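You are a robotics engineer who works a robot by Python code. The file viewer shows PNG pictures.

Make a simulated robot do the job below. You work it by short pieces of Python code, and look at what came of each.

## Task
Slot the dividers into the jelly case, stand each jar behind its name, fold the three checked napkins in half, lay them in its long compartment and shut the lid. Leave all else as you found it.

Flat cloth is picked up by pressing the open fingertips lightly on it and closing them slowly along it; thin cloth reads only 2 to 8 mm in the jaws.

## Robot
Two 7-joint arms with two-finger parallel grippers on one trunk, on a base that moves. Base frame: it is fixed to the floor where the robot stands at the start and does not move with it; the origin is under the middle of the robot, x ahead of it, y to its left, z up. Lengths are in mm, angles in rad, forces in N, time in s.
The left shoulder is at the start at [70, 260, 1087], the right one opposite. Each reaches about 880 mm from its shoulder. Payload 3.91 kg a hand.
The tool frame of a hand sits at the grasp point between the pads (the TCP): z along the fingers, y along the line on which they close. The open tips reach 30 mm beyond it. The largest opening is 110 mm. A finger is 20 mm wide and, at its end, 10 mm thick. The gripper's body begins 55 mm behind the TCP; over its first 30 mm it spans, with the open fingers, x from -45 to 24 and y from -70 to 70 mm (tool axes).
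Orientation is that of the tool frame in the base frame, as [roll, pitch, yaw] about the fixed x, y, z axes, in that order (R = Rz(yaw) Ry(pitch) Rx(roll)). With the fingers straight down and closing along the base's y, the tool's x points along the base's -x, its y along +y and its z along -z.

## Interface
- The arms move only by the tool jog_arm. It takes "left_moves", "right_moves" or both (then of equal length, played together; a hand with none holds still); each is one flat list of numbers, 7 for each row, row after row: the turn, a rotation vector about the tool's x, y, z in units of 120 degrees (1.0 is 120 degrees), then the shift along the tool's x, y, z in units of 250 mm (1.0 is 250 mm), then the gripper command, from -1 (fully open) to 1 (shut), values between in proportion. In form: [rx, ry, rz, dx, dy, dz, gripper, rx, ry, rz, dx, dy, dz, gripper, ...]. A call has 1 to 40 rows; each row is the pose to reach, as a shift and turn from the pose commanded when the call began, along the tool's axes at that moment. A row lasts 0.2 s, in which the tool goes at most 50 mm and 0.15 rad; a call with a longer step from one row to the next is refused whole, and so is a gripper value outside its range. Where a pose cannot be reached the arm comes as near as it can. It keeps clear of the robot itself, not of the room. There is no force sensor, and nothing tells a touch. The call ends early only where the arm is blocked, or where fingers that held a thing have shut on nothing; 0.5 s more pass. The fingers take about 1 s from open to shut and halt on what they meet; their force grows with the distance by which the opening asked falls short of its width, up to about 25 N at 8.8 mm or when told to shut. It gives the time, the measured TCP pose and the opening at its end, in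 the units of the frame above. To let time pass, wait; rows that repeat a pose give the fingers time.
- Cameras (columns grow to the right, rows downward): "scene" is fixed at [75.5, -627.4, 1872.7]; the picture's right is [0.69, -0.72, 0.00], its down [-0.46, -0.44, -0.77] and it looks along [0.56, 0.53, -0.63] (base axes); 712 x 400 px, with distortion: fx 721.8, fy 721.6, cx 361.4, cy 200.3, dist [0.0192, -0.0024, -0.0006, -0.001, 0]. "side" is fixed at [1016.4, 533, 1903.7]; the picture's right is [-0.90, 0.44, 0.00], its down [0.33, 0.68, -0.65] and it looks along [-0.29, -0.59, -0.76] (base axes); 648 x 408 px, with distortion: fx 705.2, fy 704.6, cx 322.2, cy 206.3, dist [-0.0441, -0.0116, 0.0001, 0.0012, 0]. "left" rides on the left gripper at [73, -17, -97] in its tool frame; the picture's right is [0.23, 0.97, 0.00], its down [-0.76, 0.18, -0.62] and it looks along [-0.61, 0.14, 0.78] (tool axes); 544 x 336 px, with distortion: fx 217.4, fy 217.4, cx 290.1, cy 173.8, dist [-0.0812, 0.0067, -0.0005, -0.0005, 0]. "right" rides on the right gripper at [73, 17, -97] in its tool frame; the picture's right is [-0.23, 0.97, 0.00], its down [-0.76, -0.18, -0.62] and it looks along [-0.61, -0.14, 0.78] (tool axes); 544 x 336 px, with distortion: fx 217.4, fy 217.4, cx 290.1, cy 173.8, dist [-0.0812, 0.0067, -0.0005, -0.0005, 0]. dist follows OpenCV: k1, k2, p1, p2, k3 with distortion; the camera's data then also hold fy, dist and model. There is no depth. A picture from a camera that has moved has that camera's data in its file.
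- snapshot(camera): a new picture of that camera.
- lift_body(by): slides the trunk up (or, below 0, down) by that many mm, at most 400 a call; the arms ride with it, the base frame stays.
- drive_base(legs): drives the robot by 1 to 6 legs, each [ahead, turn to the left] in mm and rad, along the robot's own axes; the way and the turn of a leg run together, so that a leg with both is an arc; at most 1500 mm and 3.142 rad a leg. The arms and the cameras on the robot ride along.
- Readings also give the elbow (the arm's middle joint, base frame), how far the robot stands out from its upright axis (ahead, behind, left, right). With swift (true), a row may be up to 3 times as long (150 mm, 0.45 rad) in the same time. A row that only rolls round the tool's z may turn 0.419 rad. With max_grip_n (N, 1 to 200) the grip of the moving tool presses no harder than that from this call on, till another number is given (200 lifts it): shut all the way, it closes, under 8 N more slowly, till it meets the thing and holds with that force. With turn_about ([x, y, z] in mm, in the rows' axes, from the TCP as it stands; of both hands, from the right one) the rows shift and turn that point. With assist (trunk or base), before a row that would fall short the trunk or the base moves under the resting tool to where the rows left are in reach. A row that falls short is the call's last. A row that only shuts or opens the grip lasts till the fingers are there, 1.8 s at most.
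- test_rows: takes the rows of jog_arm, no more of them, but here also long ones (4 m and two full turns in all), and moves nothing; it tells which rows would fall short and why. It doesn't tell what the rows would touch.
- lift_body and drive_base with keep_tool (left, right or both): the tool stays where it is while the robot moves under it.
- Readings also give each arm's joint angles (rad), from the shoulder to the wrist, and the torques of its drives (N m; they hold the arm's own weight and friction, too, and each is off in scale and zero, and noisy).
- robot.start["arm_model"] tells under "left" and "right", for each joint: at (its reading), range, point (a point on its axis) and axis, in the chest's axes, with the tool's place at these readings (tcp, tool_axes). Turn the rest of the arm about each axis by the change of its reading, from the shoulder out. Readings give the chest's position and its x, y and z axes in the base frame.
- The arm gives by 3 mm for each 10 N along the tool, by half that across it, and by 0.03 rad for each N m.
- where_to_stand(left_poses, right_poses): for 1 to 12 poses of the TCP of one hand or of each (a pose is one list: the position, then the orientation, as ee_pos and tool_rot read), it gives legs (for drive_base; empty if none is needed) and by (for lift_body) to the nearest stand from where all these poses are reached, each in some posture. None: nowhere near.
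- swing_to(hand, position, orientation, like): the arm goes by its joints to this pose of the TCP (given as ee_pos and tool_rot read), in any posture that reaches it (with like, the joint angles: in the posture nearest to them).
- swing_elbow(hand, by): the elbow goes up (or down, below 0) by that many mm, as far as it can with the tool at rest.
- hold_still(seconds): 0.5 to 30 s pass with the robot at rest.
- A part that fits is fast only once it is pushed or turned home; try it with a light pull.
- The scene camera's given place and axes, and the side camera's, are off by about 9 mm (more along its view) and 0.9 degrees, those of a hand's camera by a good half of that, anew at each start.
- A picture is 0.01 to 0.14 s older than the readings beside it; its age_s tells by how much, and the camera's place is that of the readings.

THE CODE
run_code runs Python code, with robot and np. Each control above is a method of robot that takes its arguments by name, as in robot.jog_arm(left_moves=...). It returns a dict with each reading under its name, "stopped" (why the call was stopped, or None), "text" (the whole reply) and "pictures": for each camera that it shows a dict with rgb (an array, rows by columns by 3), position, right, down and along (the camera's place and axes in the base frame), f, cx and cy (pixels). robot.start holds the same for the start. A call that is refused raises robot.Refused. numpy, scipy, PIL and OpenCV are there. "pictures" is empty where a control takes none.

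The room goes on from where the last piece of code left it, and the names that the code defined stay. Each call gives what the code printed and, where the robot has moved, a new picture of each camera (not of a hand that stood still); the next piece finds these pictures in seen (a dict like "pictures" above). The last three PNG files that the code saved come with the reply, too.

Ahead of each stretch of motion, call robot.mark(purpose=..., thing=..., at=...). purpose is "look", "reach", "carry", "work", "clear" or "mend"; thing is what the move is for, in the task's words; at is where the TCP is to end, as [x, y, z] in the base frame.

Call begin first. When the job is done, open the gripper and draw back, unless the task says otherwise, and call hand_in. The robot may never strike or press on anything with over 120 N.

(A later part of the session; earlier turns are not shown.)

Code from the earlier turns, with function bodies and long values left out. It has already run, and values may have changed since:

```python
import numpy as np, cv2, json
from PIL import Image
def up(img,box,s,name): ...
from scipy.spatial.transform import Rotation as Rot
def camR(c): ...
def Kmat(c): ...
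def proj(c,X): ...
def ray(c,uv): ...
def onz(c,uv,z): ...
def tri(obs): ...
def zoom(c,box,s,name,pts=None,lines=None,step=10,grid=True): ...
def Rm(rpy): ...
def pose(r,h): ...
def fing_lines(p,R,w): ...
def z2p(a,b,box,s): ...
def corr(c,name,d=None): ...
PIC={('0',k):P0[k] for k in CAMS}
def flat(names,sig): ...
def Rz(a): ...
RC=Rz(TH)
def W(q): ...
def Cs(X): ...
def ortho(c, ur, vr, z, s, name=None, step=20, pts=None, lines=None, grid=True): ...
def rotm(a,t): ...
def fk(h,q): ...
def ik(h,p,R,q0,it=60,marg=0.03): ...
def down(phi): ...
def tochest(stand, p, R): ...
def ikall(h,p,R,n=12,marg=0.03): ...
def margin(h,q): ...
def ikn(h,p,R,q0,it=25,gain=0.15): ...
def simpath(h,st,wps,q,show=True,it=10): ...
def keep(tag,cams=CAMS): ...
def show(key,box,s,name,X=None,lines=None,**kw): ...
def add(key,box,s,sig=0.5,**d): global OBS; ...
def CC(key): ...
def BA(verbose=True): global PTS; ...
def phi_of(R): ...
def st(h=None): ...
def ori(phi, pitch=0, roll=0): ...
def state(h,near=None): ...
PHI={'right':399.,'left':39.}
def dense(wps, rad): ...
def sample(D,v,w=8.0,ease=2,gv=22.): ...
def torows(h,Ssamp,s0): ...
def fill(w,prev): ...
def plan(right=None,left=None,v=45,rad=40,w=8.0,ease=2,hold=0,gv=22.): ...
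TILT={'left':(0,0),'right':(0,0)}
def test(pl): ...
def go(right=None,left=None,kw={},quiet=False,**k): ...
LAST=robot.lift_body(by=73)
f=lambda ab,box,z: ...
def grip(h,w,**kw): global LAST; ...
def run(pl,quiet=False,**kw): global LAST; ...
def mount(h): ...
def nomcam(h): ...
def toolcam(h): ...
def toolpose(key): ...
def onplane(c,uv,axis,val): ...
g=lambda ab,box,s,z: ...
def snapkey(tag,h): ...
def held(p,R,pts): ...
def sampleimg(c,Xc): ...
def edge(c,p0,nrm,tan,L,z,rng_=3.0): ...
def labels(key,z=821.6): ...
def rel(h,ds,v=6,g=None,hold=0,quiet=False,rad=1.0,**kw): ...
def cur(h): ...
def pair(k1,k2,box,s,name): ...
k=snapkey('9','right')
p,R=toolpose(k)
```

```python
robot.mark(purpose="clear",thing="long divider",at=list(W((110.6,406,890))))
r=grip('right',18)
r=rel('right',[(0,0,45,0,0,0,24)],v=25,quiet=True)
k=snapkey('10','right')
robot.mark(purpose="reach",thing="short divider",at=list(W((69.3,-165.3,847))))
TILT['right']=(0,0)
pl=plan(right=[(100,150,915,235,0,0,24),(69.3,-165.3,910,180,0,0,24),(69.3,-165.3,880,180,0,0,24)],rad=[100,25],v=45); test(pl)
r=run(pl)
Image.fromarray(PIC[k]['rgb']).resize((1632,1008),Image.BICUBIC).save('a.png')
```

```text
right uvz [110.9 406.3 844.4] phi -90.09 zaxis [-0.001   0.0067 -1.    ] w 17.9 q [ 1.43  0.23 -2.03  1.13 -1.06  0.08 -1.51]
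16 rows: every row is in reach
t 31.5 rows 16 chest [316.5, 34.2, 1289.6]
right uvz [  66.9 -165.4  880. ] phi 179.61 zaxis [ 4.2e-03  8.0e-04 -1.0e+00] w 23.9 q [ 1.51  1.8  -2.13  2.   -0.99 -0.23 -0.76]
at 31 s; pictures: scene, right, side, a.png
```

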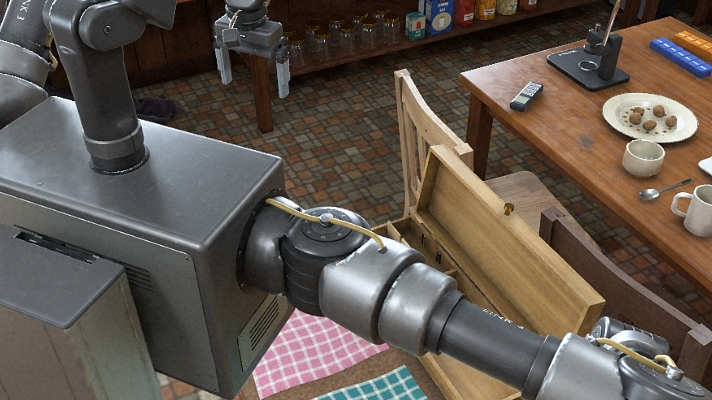

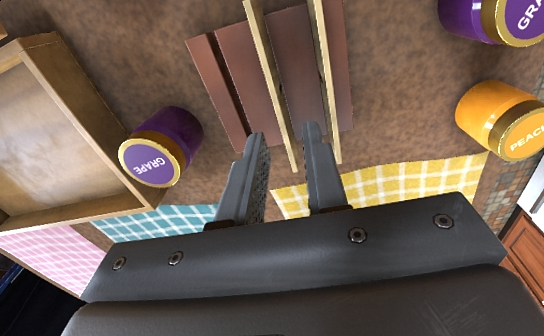

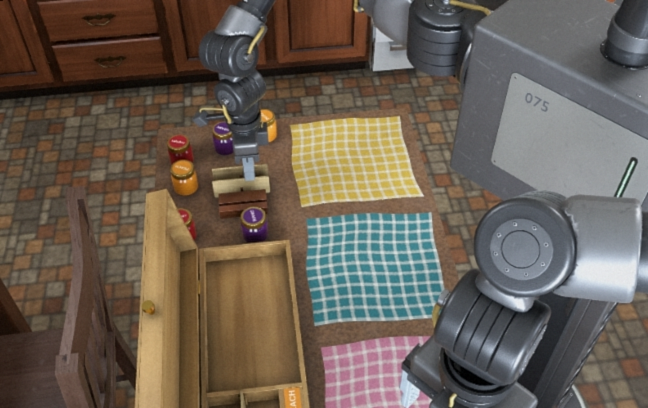

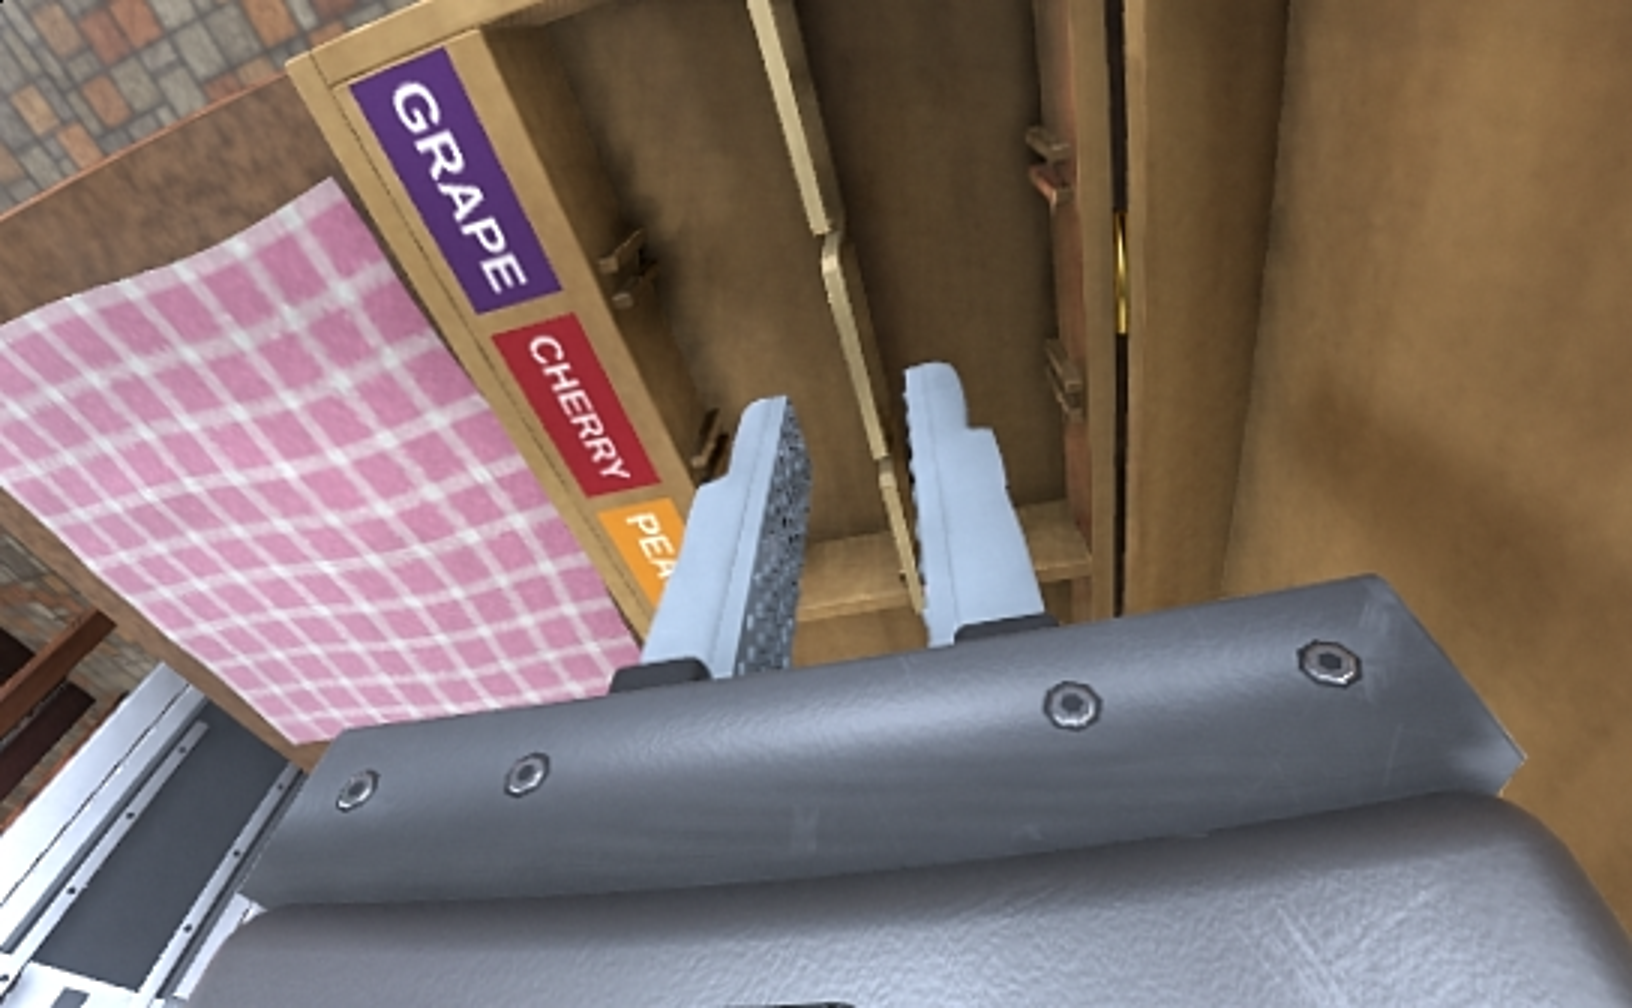

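```python
k=snapkey('11','right'); keep('11',['side'])
labels(('10','right'))
ortho(CC(('10','right')),(80,140),(300,490),834.6,8,'a.png',step=10)
ortho(CC(k),(10,160),(-220,-110),835,7,'b.png',step=10)
c=CC(('10','right'))
for vv in (470,450,410,395,350,335): print(vv,108.8+edge(c,(108.8,vv),(1,0),(0,1),4,834.6,2.2),112.8+edge(c,(112.8,vv),(1,0),(0,1),4,834.6,2.2))
```

```text
('10', 'right') {'gN': 15.3, 'gF': 41.2, 'gL': 495.36, 'gR': 439.5, 'hN': 15.15, 'hF': 41.08, 'hL': 433.4, 'hR': 377.76, 'eN': 15.1, 'eF': nan, 'eL': 371.78, 'eR': nan}
470 108.74866959561437 112.70111263532955
450 108.76363639970327 112.66517453527815
410 108.6801841418791 112.70718619743481
395 108.79499167077392 112.55773246737115
350 108.37218835567296 112.51335785248244
335 108.39205080719923 114.16329024524543
at 31 s; pictures: a.png, b.png
```

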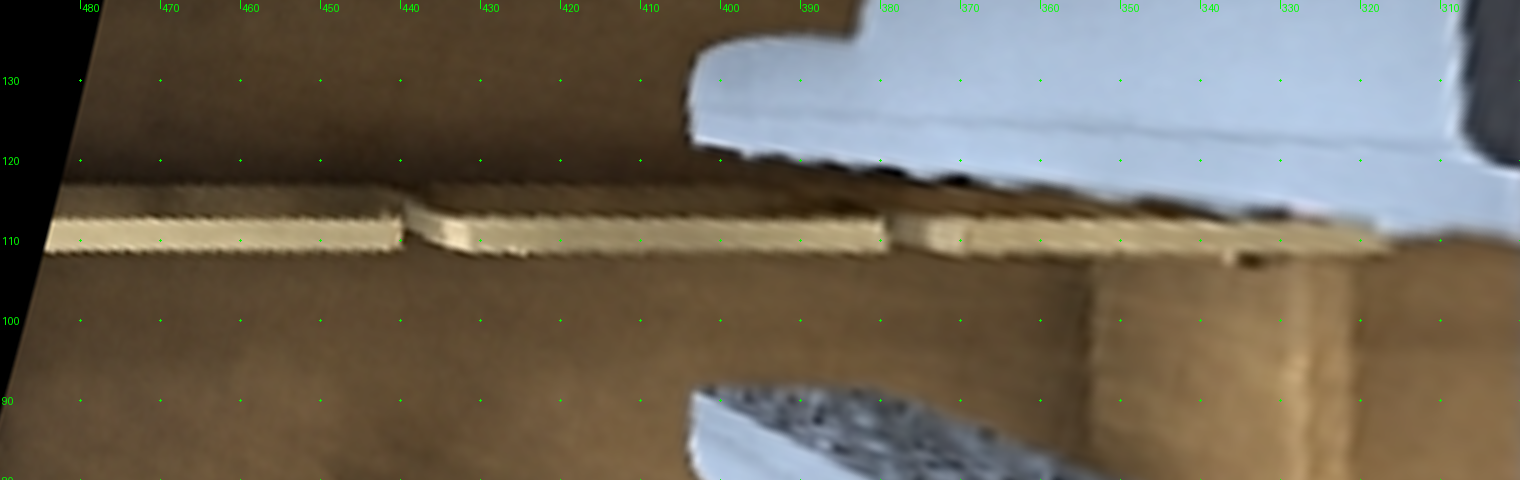

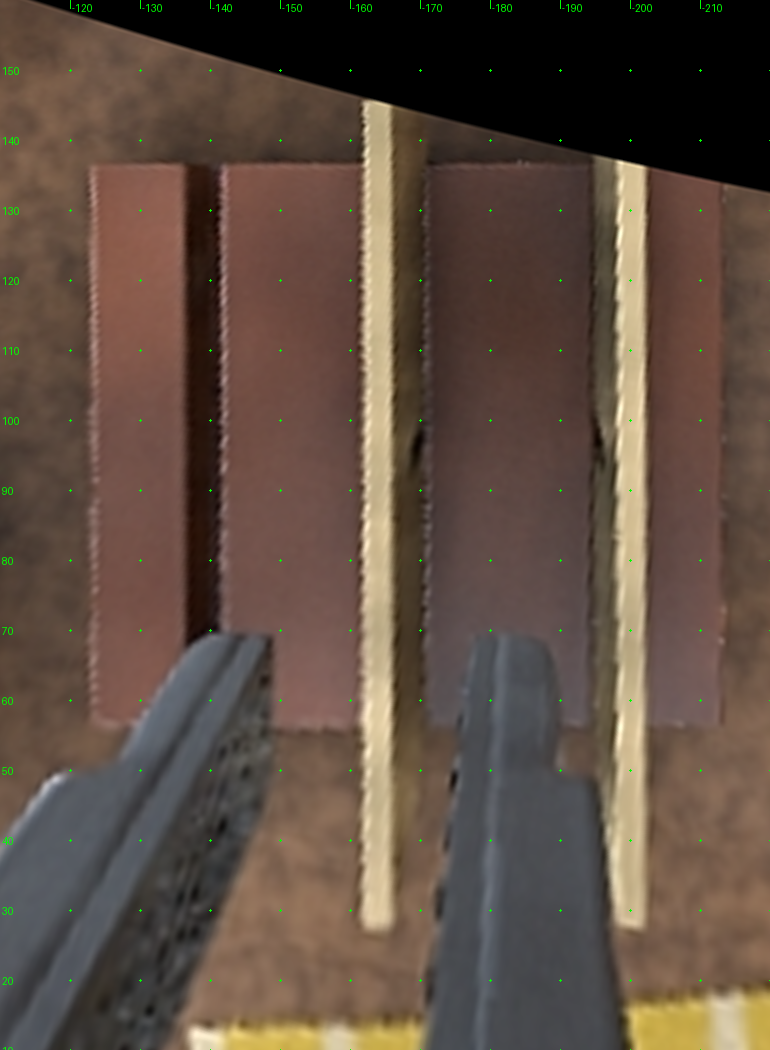

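```python
r=go(right=[(70.7,-164.0,868,180,0,0,20),(70.7,-164.0,848,180,0,0,18)],v=14,rad=6)
r=grip('right',0)
k=snapkey('12','right'); p,R=toolpose(k); print(Cs(p).round(2),phi_of(R),(RC.T@R[:,2]).round(4))
show(k,(220,0,340,160),7,'a.png')
```

```text
t 33.0 rows 5 chest [316.7, 34.3, 1289.9]
right uvz [  70.4 -163.2  848. ] phi -179.89 zaxis [ 2.7e-03 -5.0e-04 -1.0e+00] w 19.2 q [ 1.38  1.71 -2.18  1.93 -0.8  -0.23 -0.77]
right uvz [  71.  -163.4  847.5] phi -179.89 zaxis [ 2.8e-03  3.0e-04 -1.0e+00] w 3.0 q [ 1.38  1.71 -2.18  1.92 -0.8  -0.23 -0.77]
[  71.41 -163.39  847.32] -179.87353883448048 [ 3.2e-03  3.0e-04 -1.0e+00]
at 34 s; pictures: scene, right, side, a.png
```

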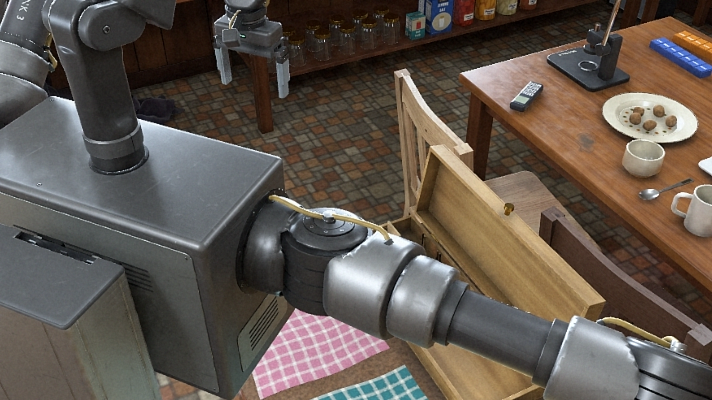

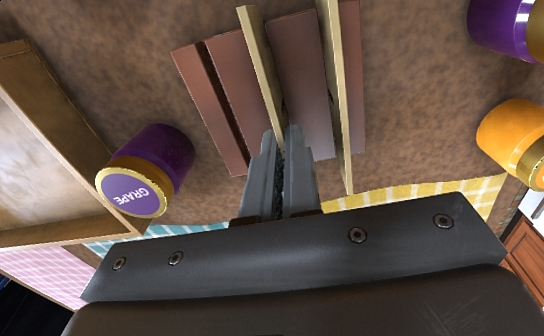

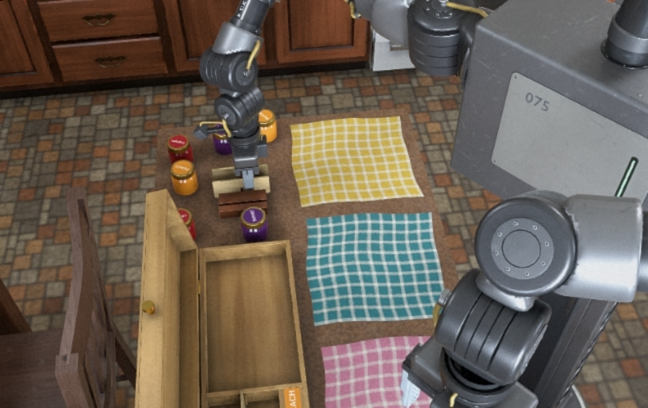

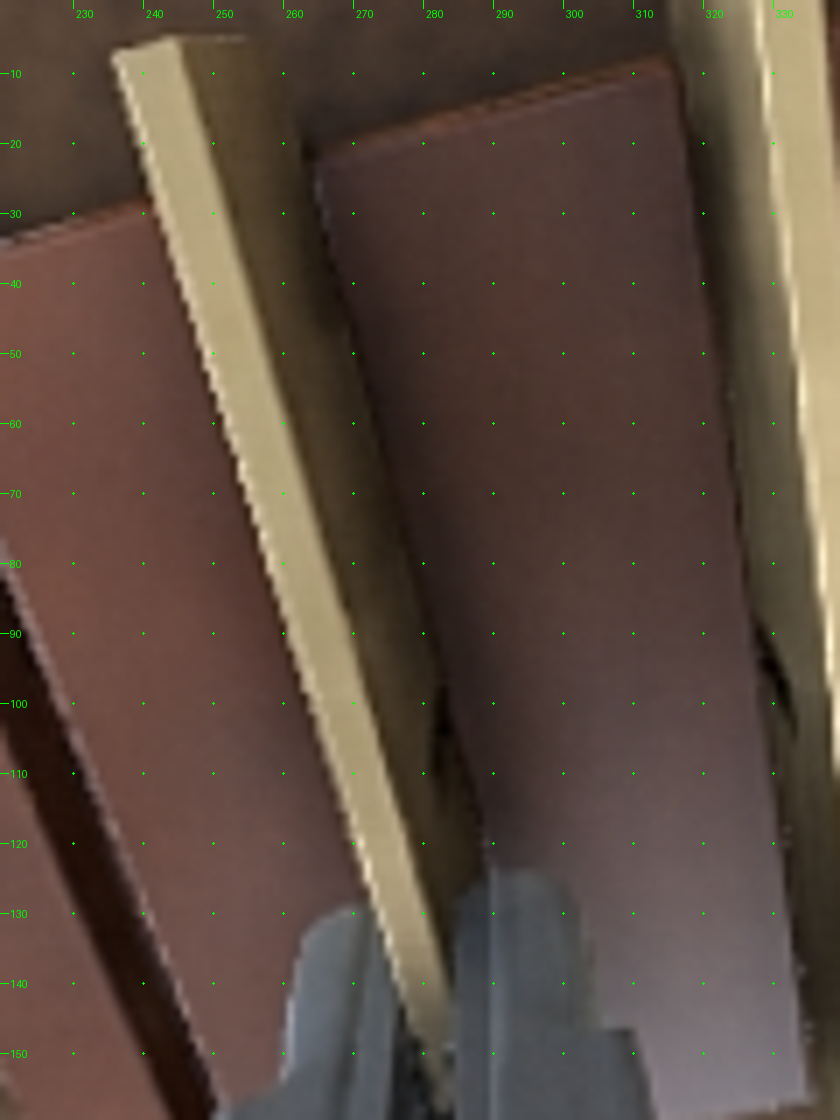

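```python
tc=toolcam('right')
print(onplane(tc,[z2p(*x,(220,0),7) for x in [(111,52),(178,36)]],2,11.6).round(2))
robot.mark(purpose="carry",thing="short divider",at=list(W((94.7,436.7,846))))
pl=plan(right=[(71,-163.4,880),(71,-163.4,935),(90,150,935,180),(94.7,436.7,930,179.9,0.18),(94.7,436.7,903,179.9,0.18)],rad=[10,30,80,20],v=42,hold=1); test(pl)
r=run(pl)
k=snapkey('13','right'); p,R=toolpose(k); labels(k)
show(k,(220,0,340,160),7,'a.png')
ortho(CC(k),(20,185),(350,505),818,6,'b.png',step=10)
```

```text
[[74.63 -1.62 11.6 ]
 [74.41  2.41 11.6 ]]
20 rows: every row is in reach
t 38.3 rows 20 chest [316.6, 34.7, 1288.6]
right uvz [ 94.5 437.2 902.1] phi -179.92 zaxis [ 1.8e-03  5.0e-04 -1.0e+00] w 2.9 q [ 1.5   0.19 -1.92  1.14 -1.21  0.08  0.1 ]
('13', 'right') {'gN': nan, 'gF': nan, 'gL': 496.87, 'gR': nan, 'hN': 16.28, 'hF': 41.96, 'hL': nan, 'hR': 378.66, 'eN': 15.94, 'eF': 41.79, 'eL': 372.87, 'eR': 316.63}
at 38 s; pictures: scene, right, side, a.png, b.png
```

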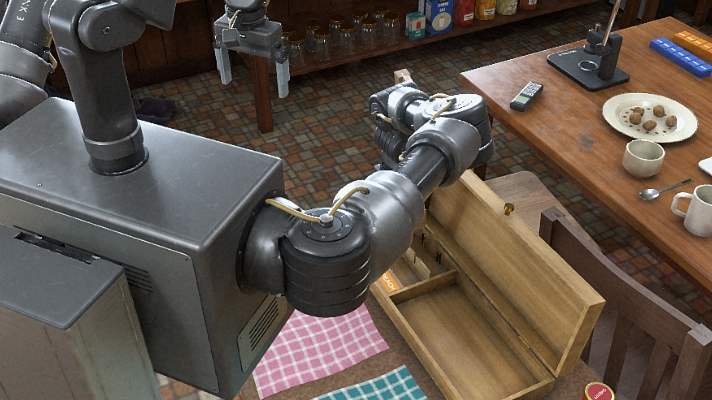

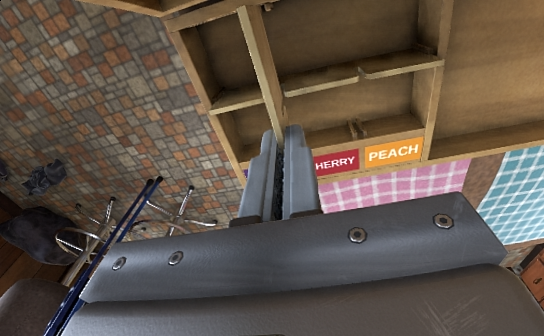

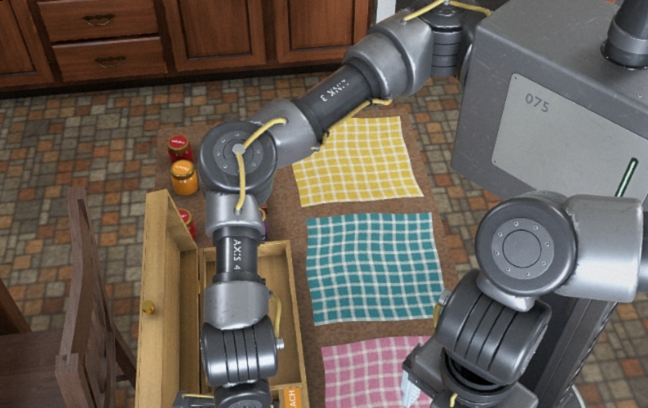

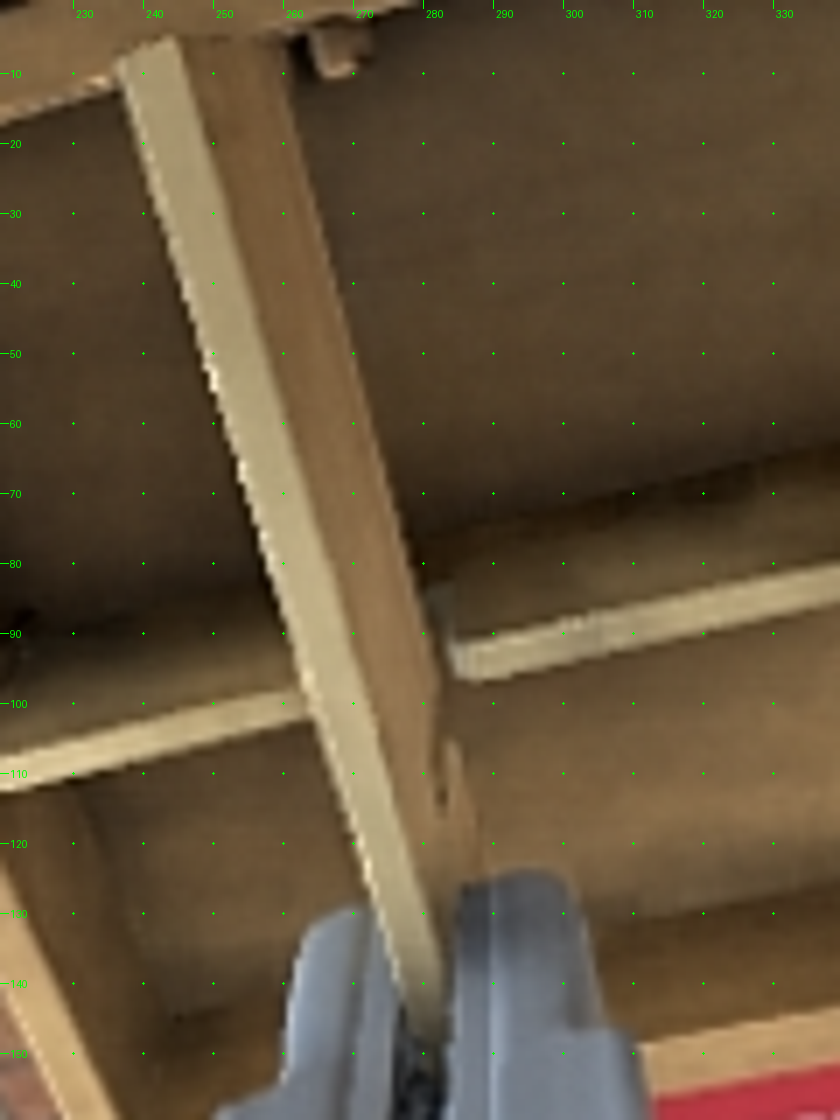

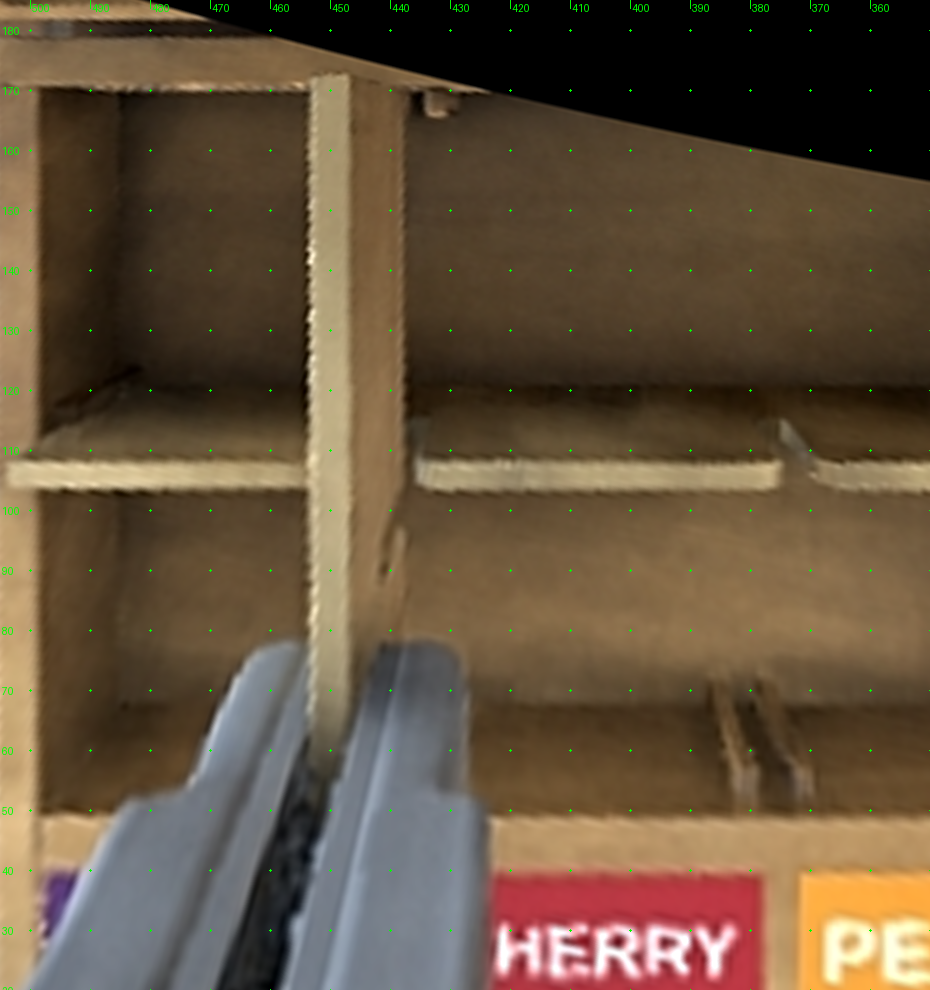

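```python
H=held(p,R,[(74.4,0.3,62),(74.4-118,0,62)]); print(H)
du=169.8-H[0,0]; dv=437.6-H[:,1].mean(); print(du,dv)
r=rel('right',[(du,dv,-4),(du,dv,-33)],v=6)
k=snapkey('14','right'); p,R=toolpose(k); labels(k); print(held(p,R,[(74.4,0.3,62),(74.4-118,0,62)]))
pair(('13','right'),k,(225,0,315,150),6,'a.png'); print(LAST['right_joint torques'])
```

```text
[[169.36 437.02 840.06]
 [ 51.36 437.16 839.87]]
0.4399999999999977 0.5099999999999909
t 40.0 rows 7 chest [316.8, 34.4, 1288.6]
right uvz [ 95.  437.5 869.2] phi -179.98 zaxis [ 2.2e-03 -4.0e-04 -1.0e+00] w 2.9 q [ 1.44  0.16 -1.95  1.07 -1.16  0.07  0.06]
('14', 'right') {'gN': nan, 'gF': nan, 'gL': 497.35, 'gR': nan, 'hN': 16.7, 'hF': 42.11, 'hL': nan, 'hR': 378.69, 'eN': 16.24, 'eF': 42.11, 'eL': 372.79, 'eR': 317.18}
[[169.8  437.19 807.06]
 [ 51.8  437.38 806.79]]
[24.43, -0.92, 5.68, -1.24, 0.3, 0.03, 0.02]
at 40 s; pictures: scene, right, side, a.png
```

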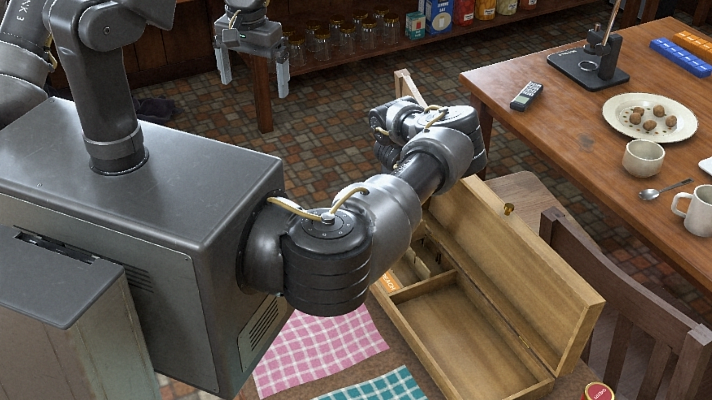

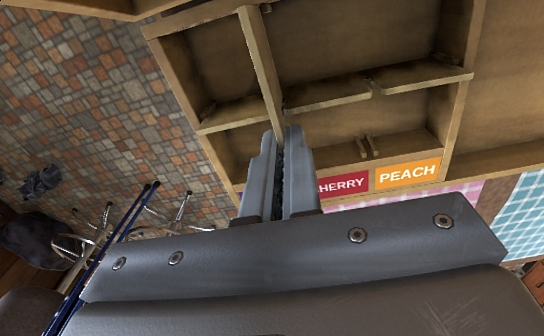

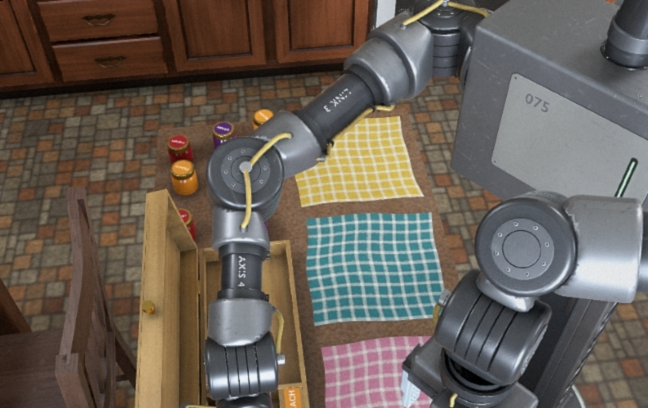

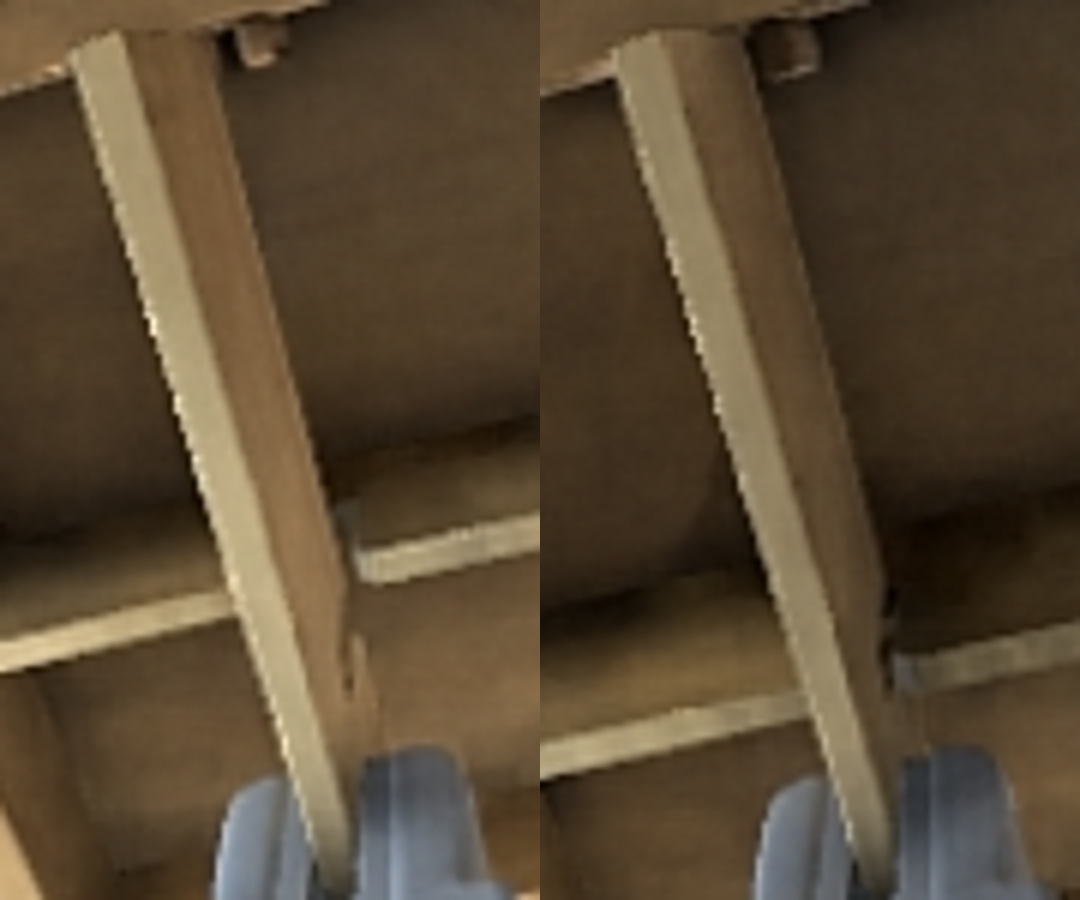

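```python
robot.mark(purpose="work",thing="short divider",at=list(W((95,437.5,846))))
r=rel('right',[(0,0,-25.5)],v=6,hold=1)
k=snapkey('15','right'); p,R=toolpose(k); labels(k); print(held(p,R,[(74.4,0.3,62),(74.4-118,0,62)]))
pair(('14','right'),k,(225,0,315,150),6,'a.png'); print(LAST['right_joint torques'])
```

```text
t 41.5 rows 7 chest [315.8, 34.2, 1288.8]
right uvz [ 95.  437.3 846.4] phi -179.9 zaxis [ 2.1e-03  5.0e-04 -1.0e+00] w 2.9 q [ 1.4   0.14 -1.96  1.01 -1.12  0.07  0.03]
('15', 'right') {'gN': nan, 'gF': nan, 'gL': nan, 'gR': nan, 'hN': nan, 'hF': 41.1, 'hL': nan, 'hR': 377.79, 'eN': nan, 'eF': 41.19, 'eL': 371.81, 'eR': 315.94}
[[169.96 436.99 784.36]
 [ 51.96 437.07 784.11]]
[22.07, -0.59, 4.88, -0.77, 0.43, 0.08, 0.03]
at 42 s; pictures: scene, right, side, a.png
```

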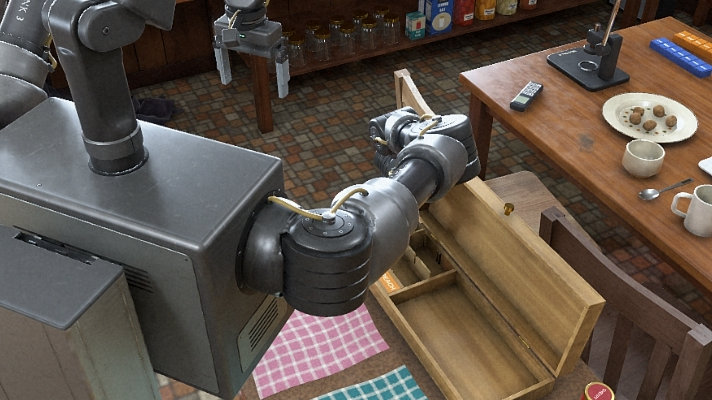

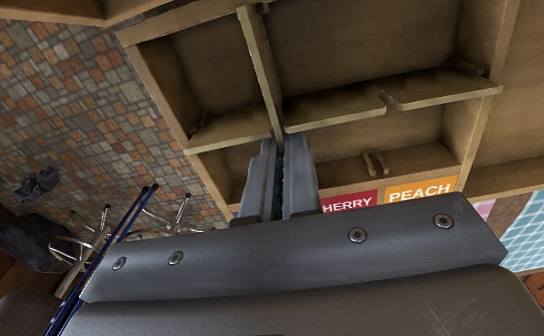

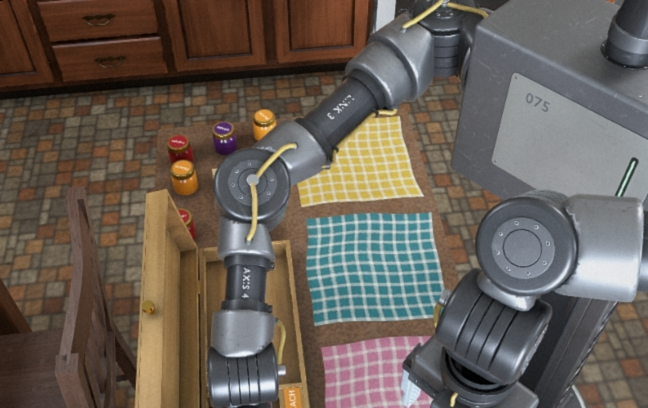

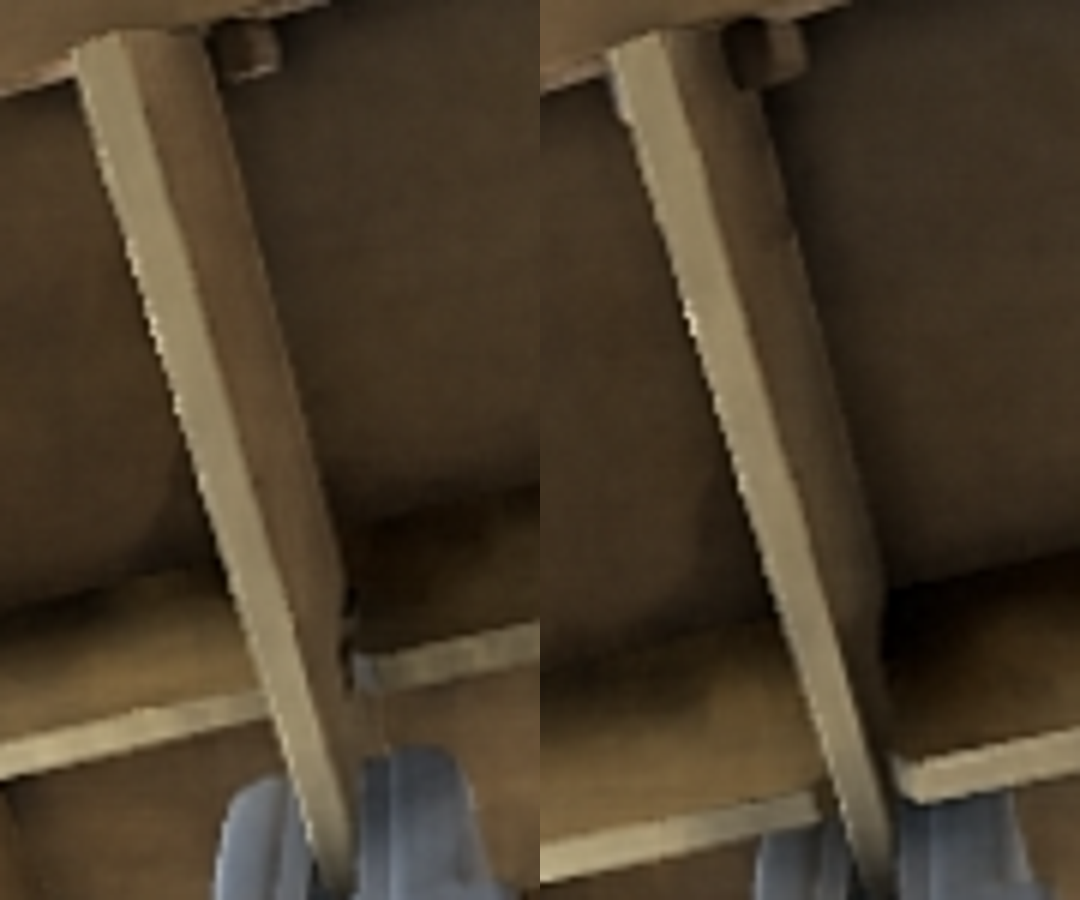

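```python
robot.mark(purpose="clear",thing="short divider",at=list(W((95,437.5,895))))
r=grip('right',16)
robot.mark(purpose="reach",thing="second short divider",at=list(W((70.7,-200.1,848))))
TILT['right']=(0,0)
s=state('right',180)
pl=plan(right=[(s[0],s[1],875,180,0,0,18),(s[0],s[1],912,180,0,0,22),(85,150,915,180,0,0,22),(70.7,-200.1,910,180,0,0,22),(70.7,-200.1,876,180,0,0,22)],rad=[5,25,100,25],v=45); test(pl)
r=run(pl)
k=snapkey('16','right'); ortho(CC(k),(10,160),(-240,-150),835.8,7,'b.png',step=10)
```

```text
right uvz [ 94.9 437.4 844.1] phi -179.91 zaxis [ 2.4e-03  6.0e-04 -1.0e+00] w 15.8 q [ 1.39  0.14 -1.97  1.   -1.12  0.07  0.03]
19 rows: every row is in reach
t 46.7 rows 19 chest [316.6, 34.1, 1289.5]
right uvz [  68.8 -201.   876.9] phi 179.69 zaxis [-0.0025 -0.003  -1.    ] w 21.7 q [ 1.54  1.86 -2.15  1.92 -0.99 -0.19 -0.88]
at 47 s; pictures: scene, right, side, b.png
```

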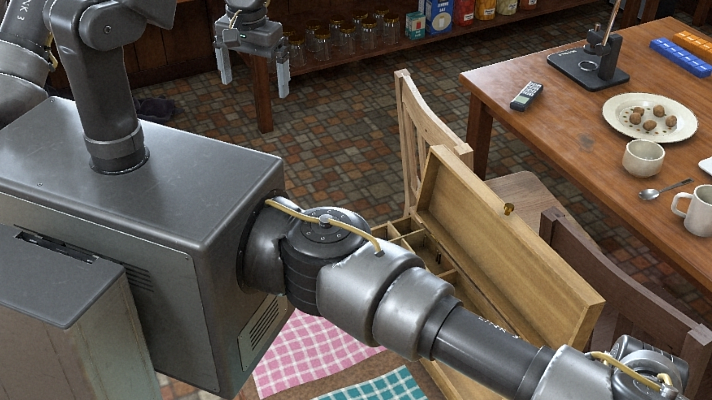

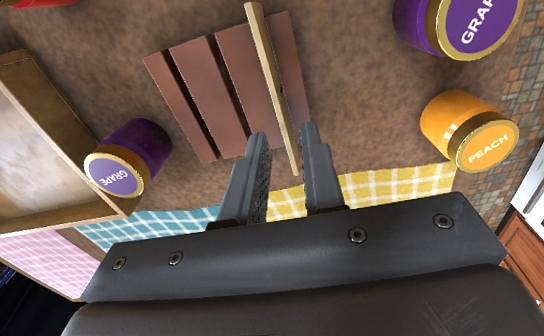

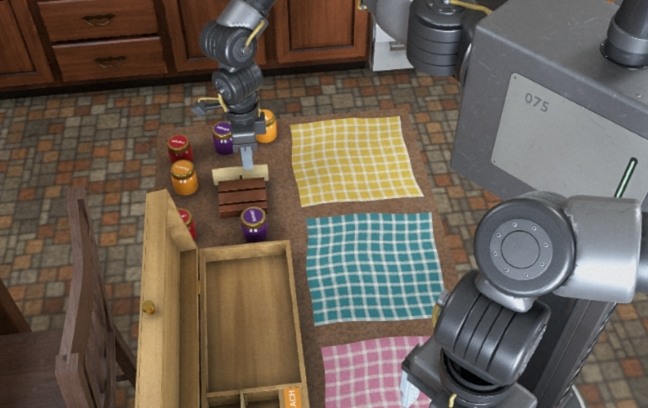

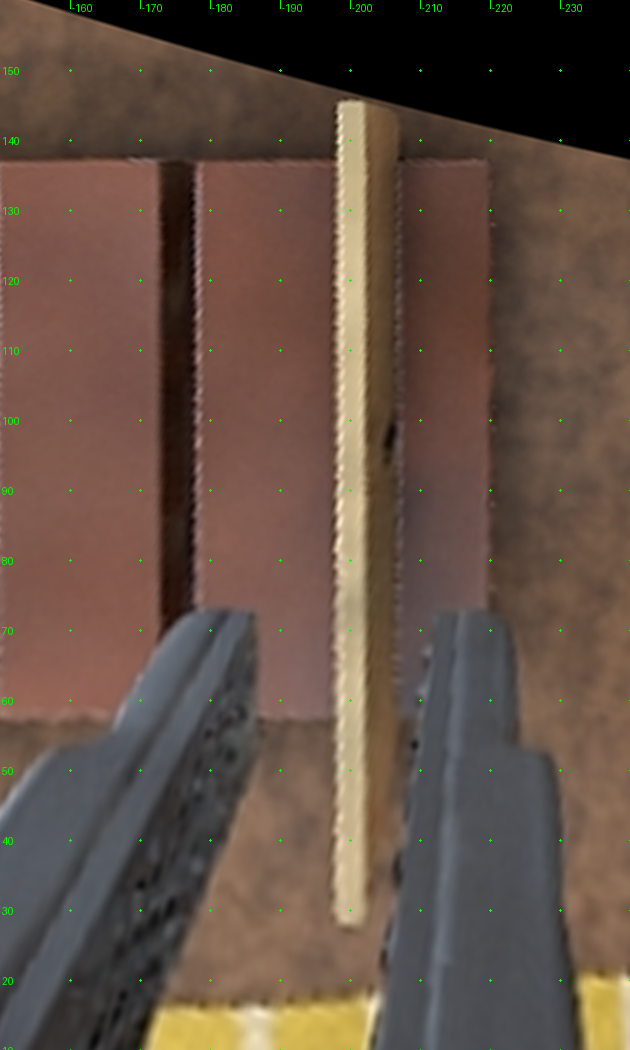

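```python
r=go(right=[(70.7,-200.2,866,180,0,0,19),(70.7,-200.2,848,180,0,0,18)],v=14,rad=6)
r=grip('right',0)
k=snapkey('17','right'); p,R=toolpose(k); print(Cs(p).round(2),phi_of(R),(RC.T@R[:,2]).round(4))
pit=np.degrees((RC.T@R[:,2])[0]); s=Cs(p)
if 1.5<LAST['right_gripper_width']<6:
    robot.mark(purpose="carry",thing="second short divider",at=list(W((95,375.3,846))))
    r=go(right=[(s[0]-.4,s[1],880,180,pit),(s[0]-.4,s[1],935),(90,100,935,180),(95,375.3,930,179.9),(95,375.3,904,179.9)],rad=[10,30,80,20],v=42,hold=1)
    k=snapkey('18','right'); p,R=toolpose(k); labels(k)
    show(k,(220,0,340,160),7,'a.png')
    ortho(CC(k),(20,185),(300,455),818,6,'b.png',step=10)
```

```text
t 48.2 rows 5 chest [317.0, 34.4, 1289.7]
right uvz [  71.  -199.6  848.1] phi -179.79 zaxis [ 5.0e-04  3.9e-03 -1.0e+00] w 18.7 q [ 1.45  1.78 -2.23  1.86 -0.81 -0.18 -0.9 ]
right uvz [  70.2 -199.4  847.9] phi -179.79 zaxis [ 3.e-04  4.e-03 -1.e+00] w 3.0 q [ 1.45  1.78 -2.23  1.86 -0.81 -0.18 -0.89]
[  70.61 -199.33  847.79] -179.78390143383064 [ 5.0e-04  4.2e-03 -1.0e+00]
t 53.0 rows 19 chest [316.9, 33.8, 1287.9]
right uvz [ 96.5 375.1 902.2] phi 179.67 zaxis [-9.e-04  7.e-04 -1.e+00] w 2.9 q [ 1.48  0.37 -1.87  1.41 -1.23 -0.03  0.16]
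('18', 'right') {'gN': 15.95, 'gF': 41.58, 'gL': 496.57, 'gR': 440.15, 'hN': nan, 'hF': nan, 'hL': 434.2, 'hR': nan, 'eN': 15.71, 'eF': 41.55, 'eL': nan, 'eR': 316.11}
at 53 s; pictures: scene, right, side, a.png, b.png
```

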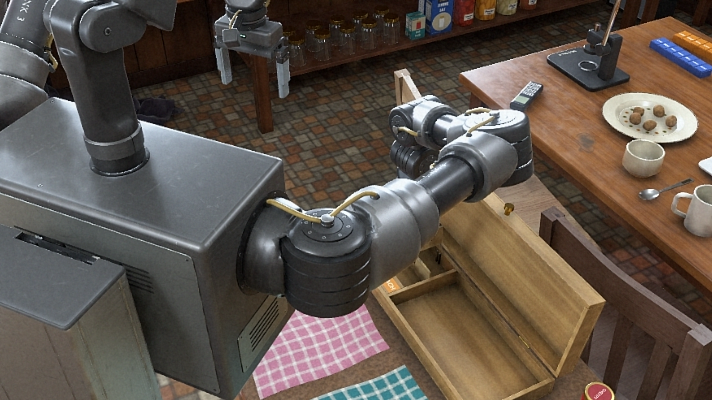

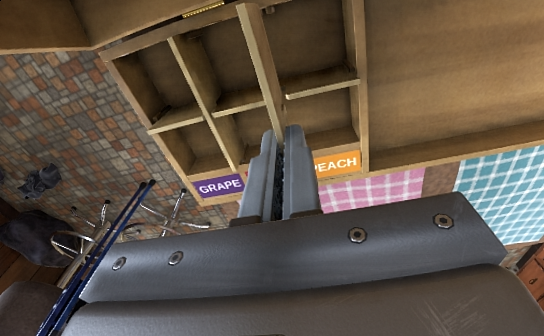

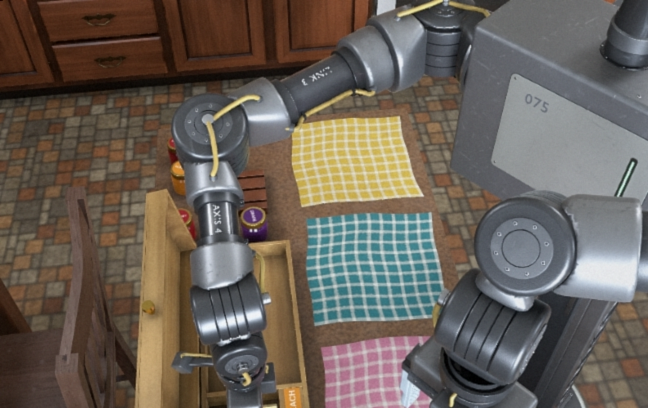

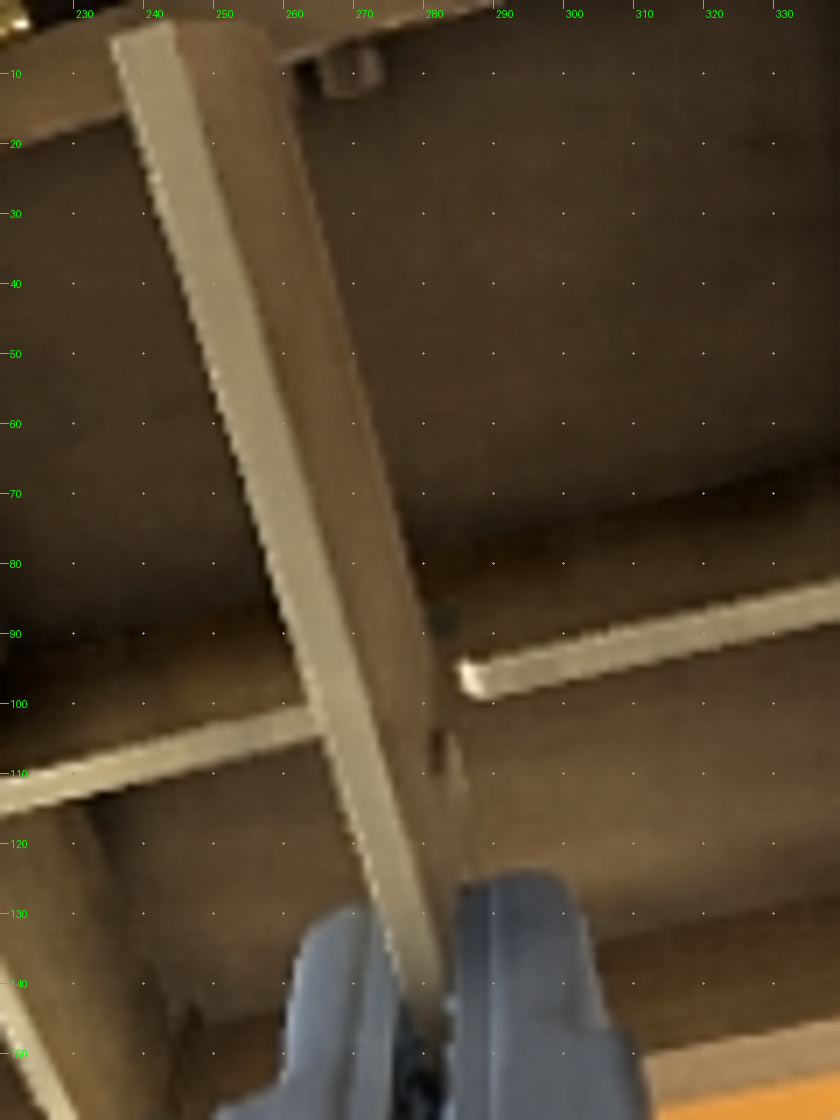

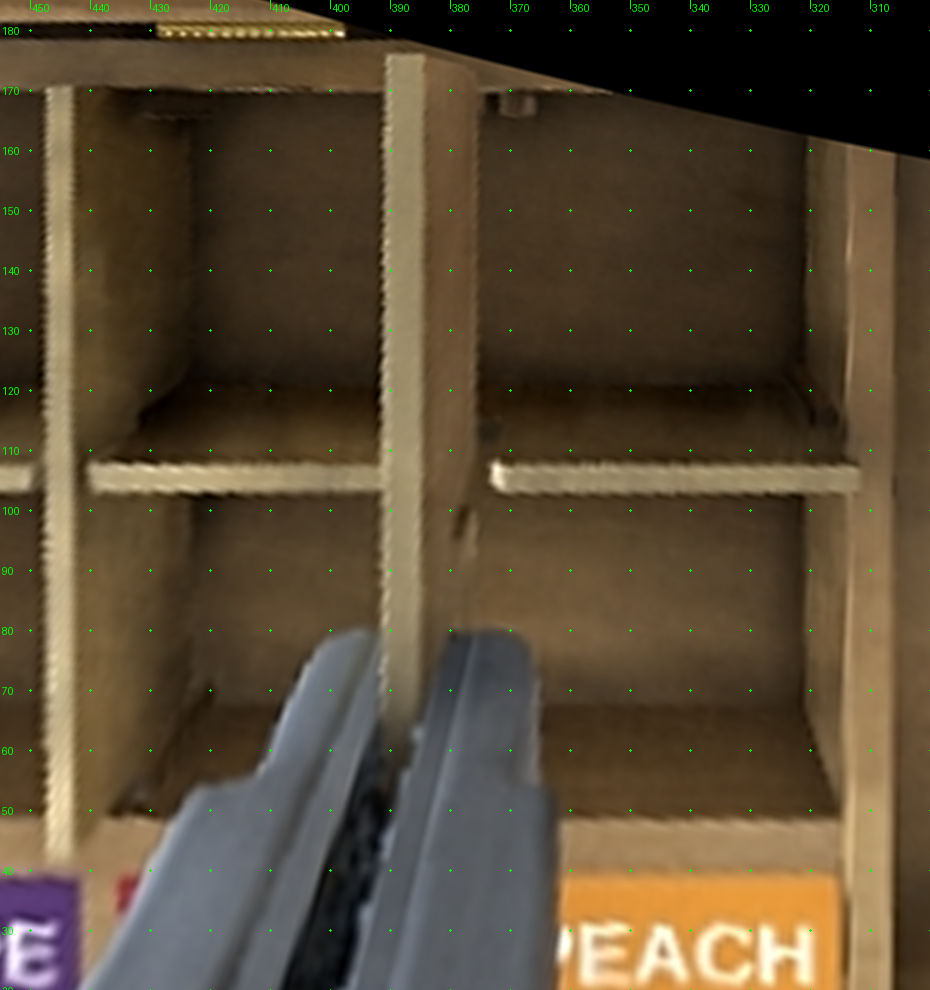

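```python
e=onplane(tc,[z2p(*x,(220,0),7) for x in [(109,39),(175,21)]],2,12).mean(0); print(e)
hp=[(e[0],0.3,62),(e[0]-118,0,62)]
H=held(p,R,hp); print(H)
du=169.45-H[0,0]; dv=375.15-H[:,1].mean(); print(du,dv)
r=rel('right',[(du,dv,-4,0.2),(du,dv,-33,0.2)],v=6)
k=snapkey('19','right'); p,R=toolpose(k); labels(k); print(held(p,R,hp))
pair(('18','right'),k,(225,0,315,150),6,'a.png'); print(LAST['right_joint torques'])
```

```text
[75.22997971  0.41937432 12.        ]
[[172.14 374.56 839.97]
 [ 54.14 375.54 840.01]]
-2.6899999999999977 0.0999999999999659
t 54.6 rows 7 chest [316.9, 34.3, 1289.8]
right uvz [ 93.7 375.1 869.6] phi -179.87 zaxis [-9.e-04 -2.e-04 -1.e+00] w 2.9 q [ 1.44  0.35 -1.92  1.36 -1.16 -0.04  0.13]
('19', 'right') {'gN': 15.54, 'gF': 41.26, 'gL': 496.92, 'gR': 440.04, 'hN': nan, 'hF': nan, 'hL': 434.28, 'hR': nan, 'eN': 15.4, 'eF': 41.15, 'eL': nan, 'eR': 316.08}
[[169.36 375.03 807.46]
 [ 51.35 375.   807.5 ]]
[23.14, -0.4, 7.25, -0.6, 0.35, -0.16, 0.0]
at 55 s; pictures: scene, right, side, a.png
```

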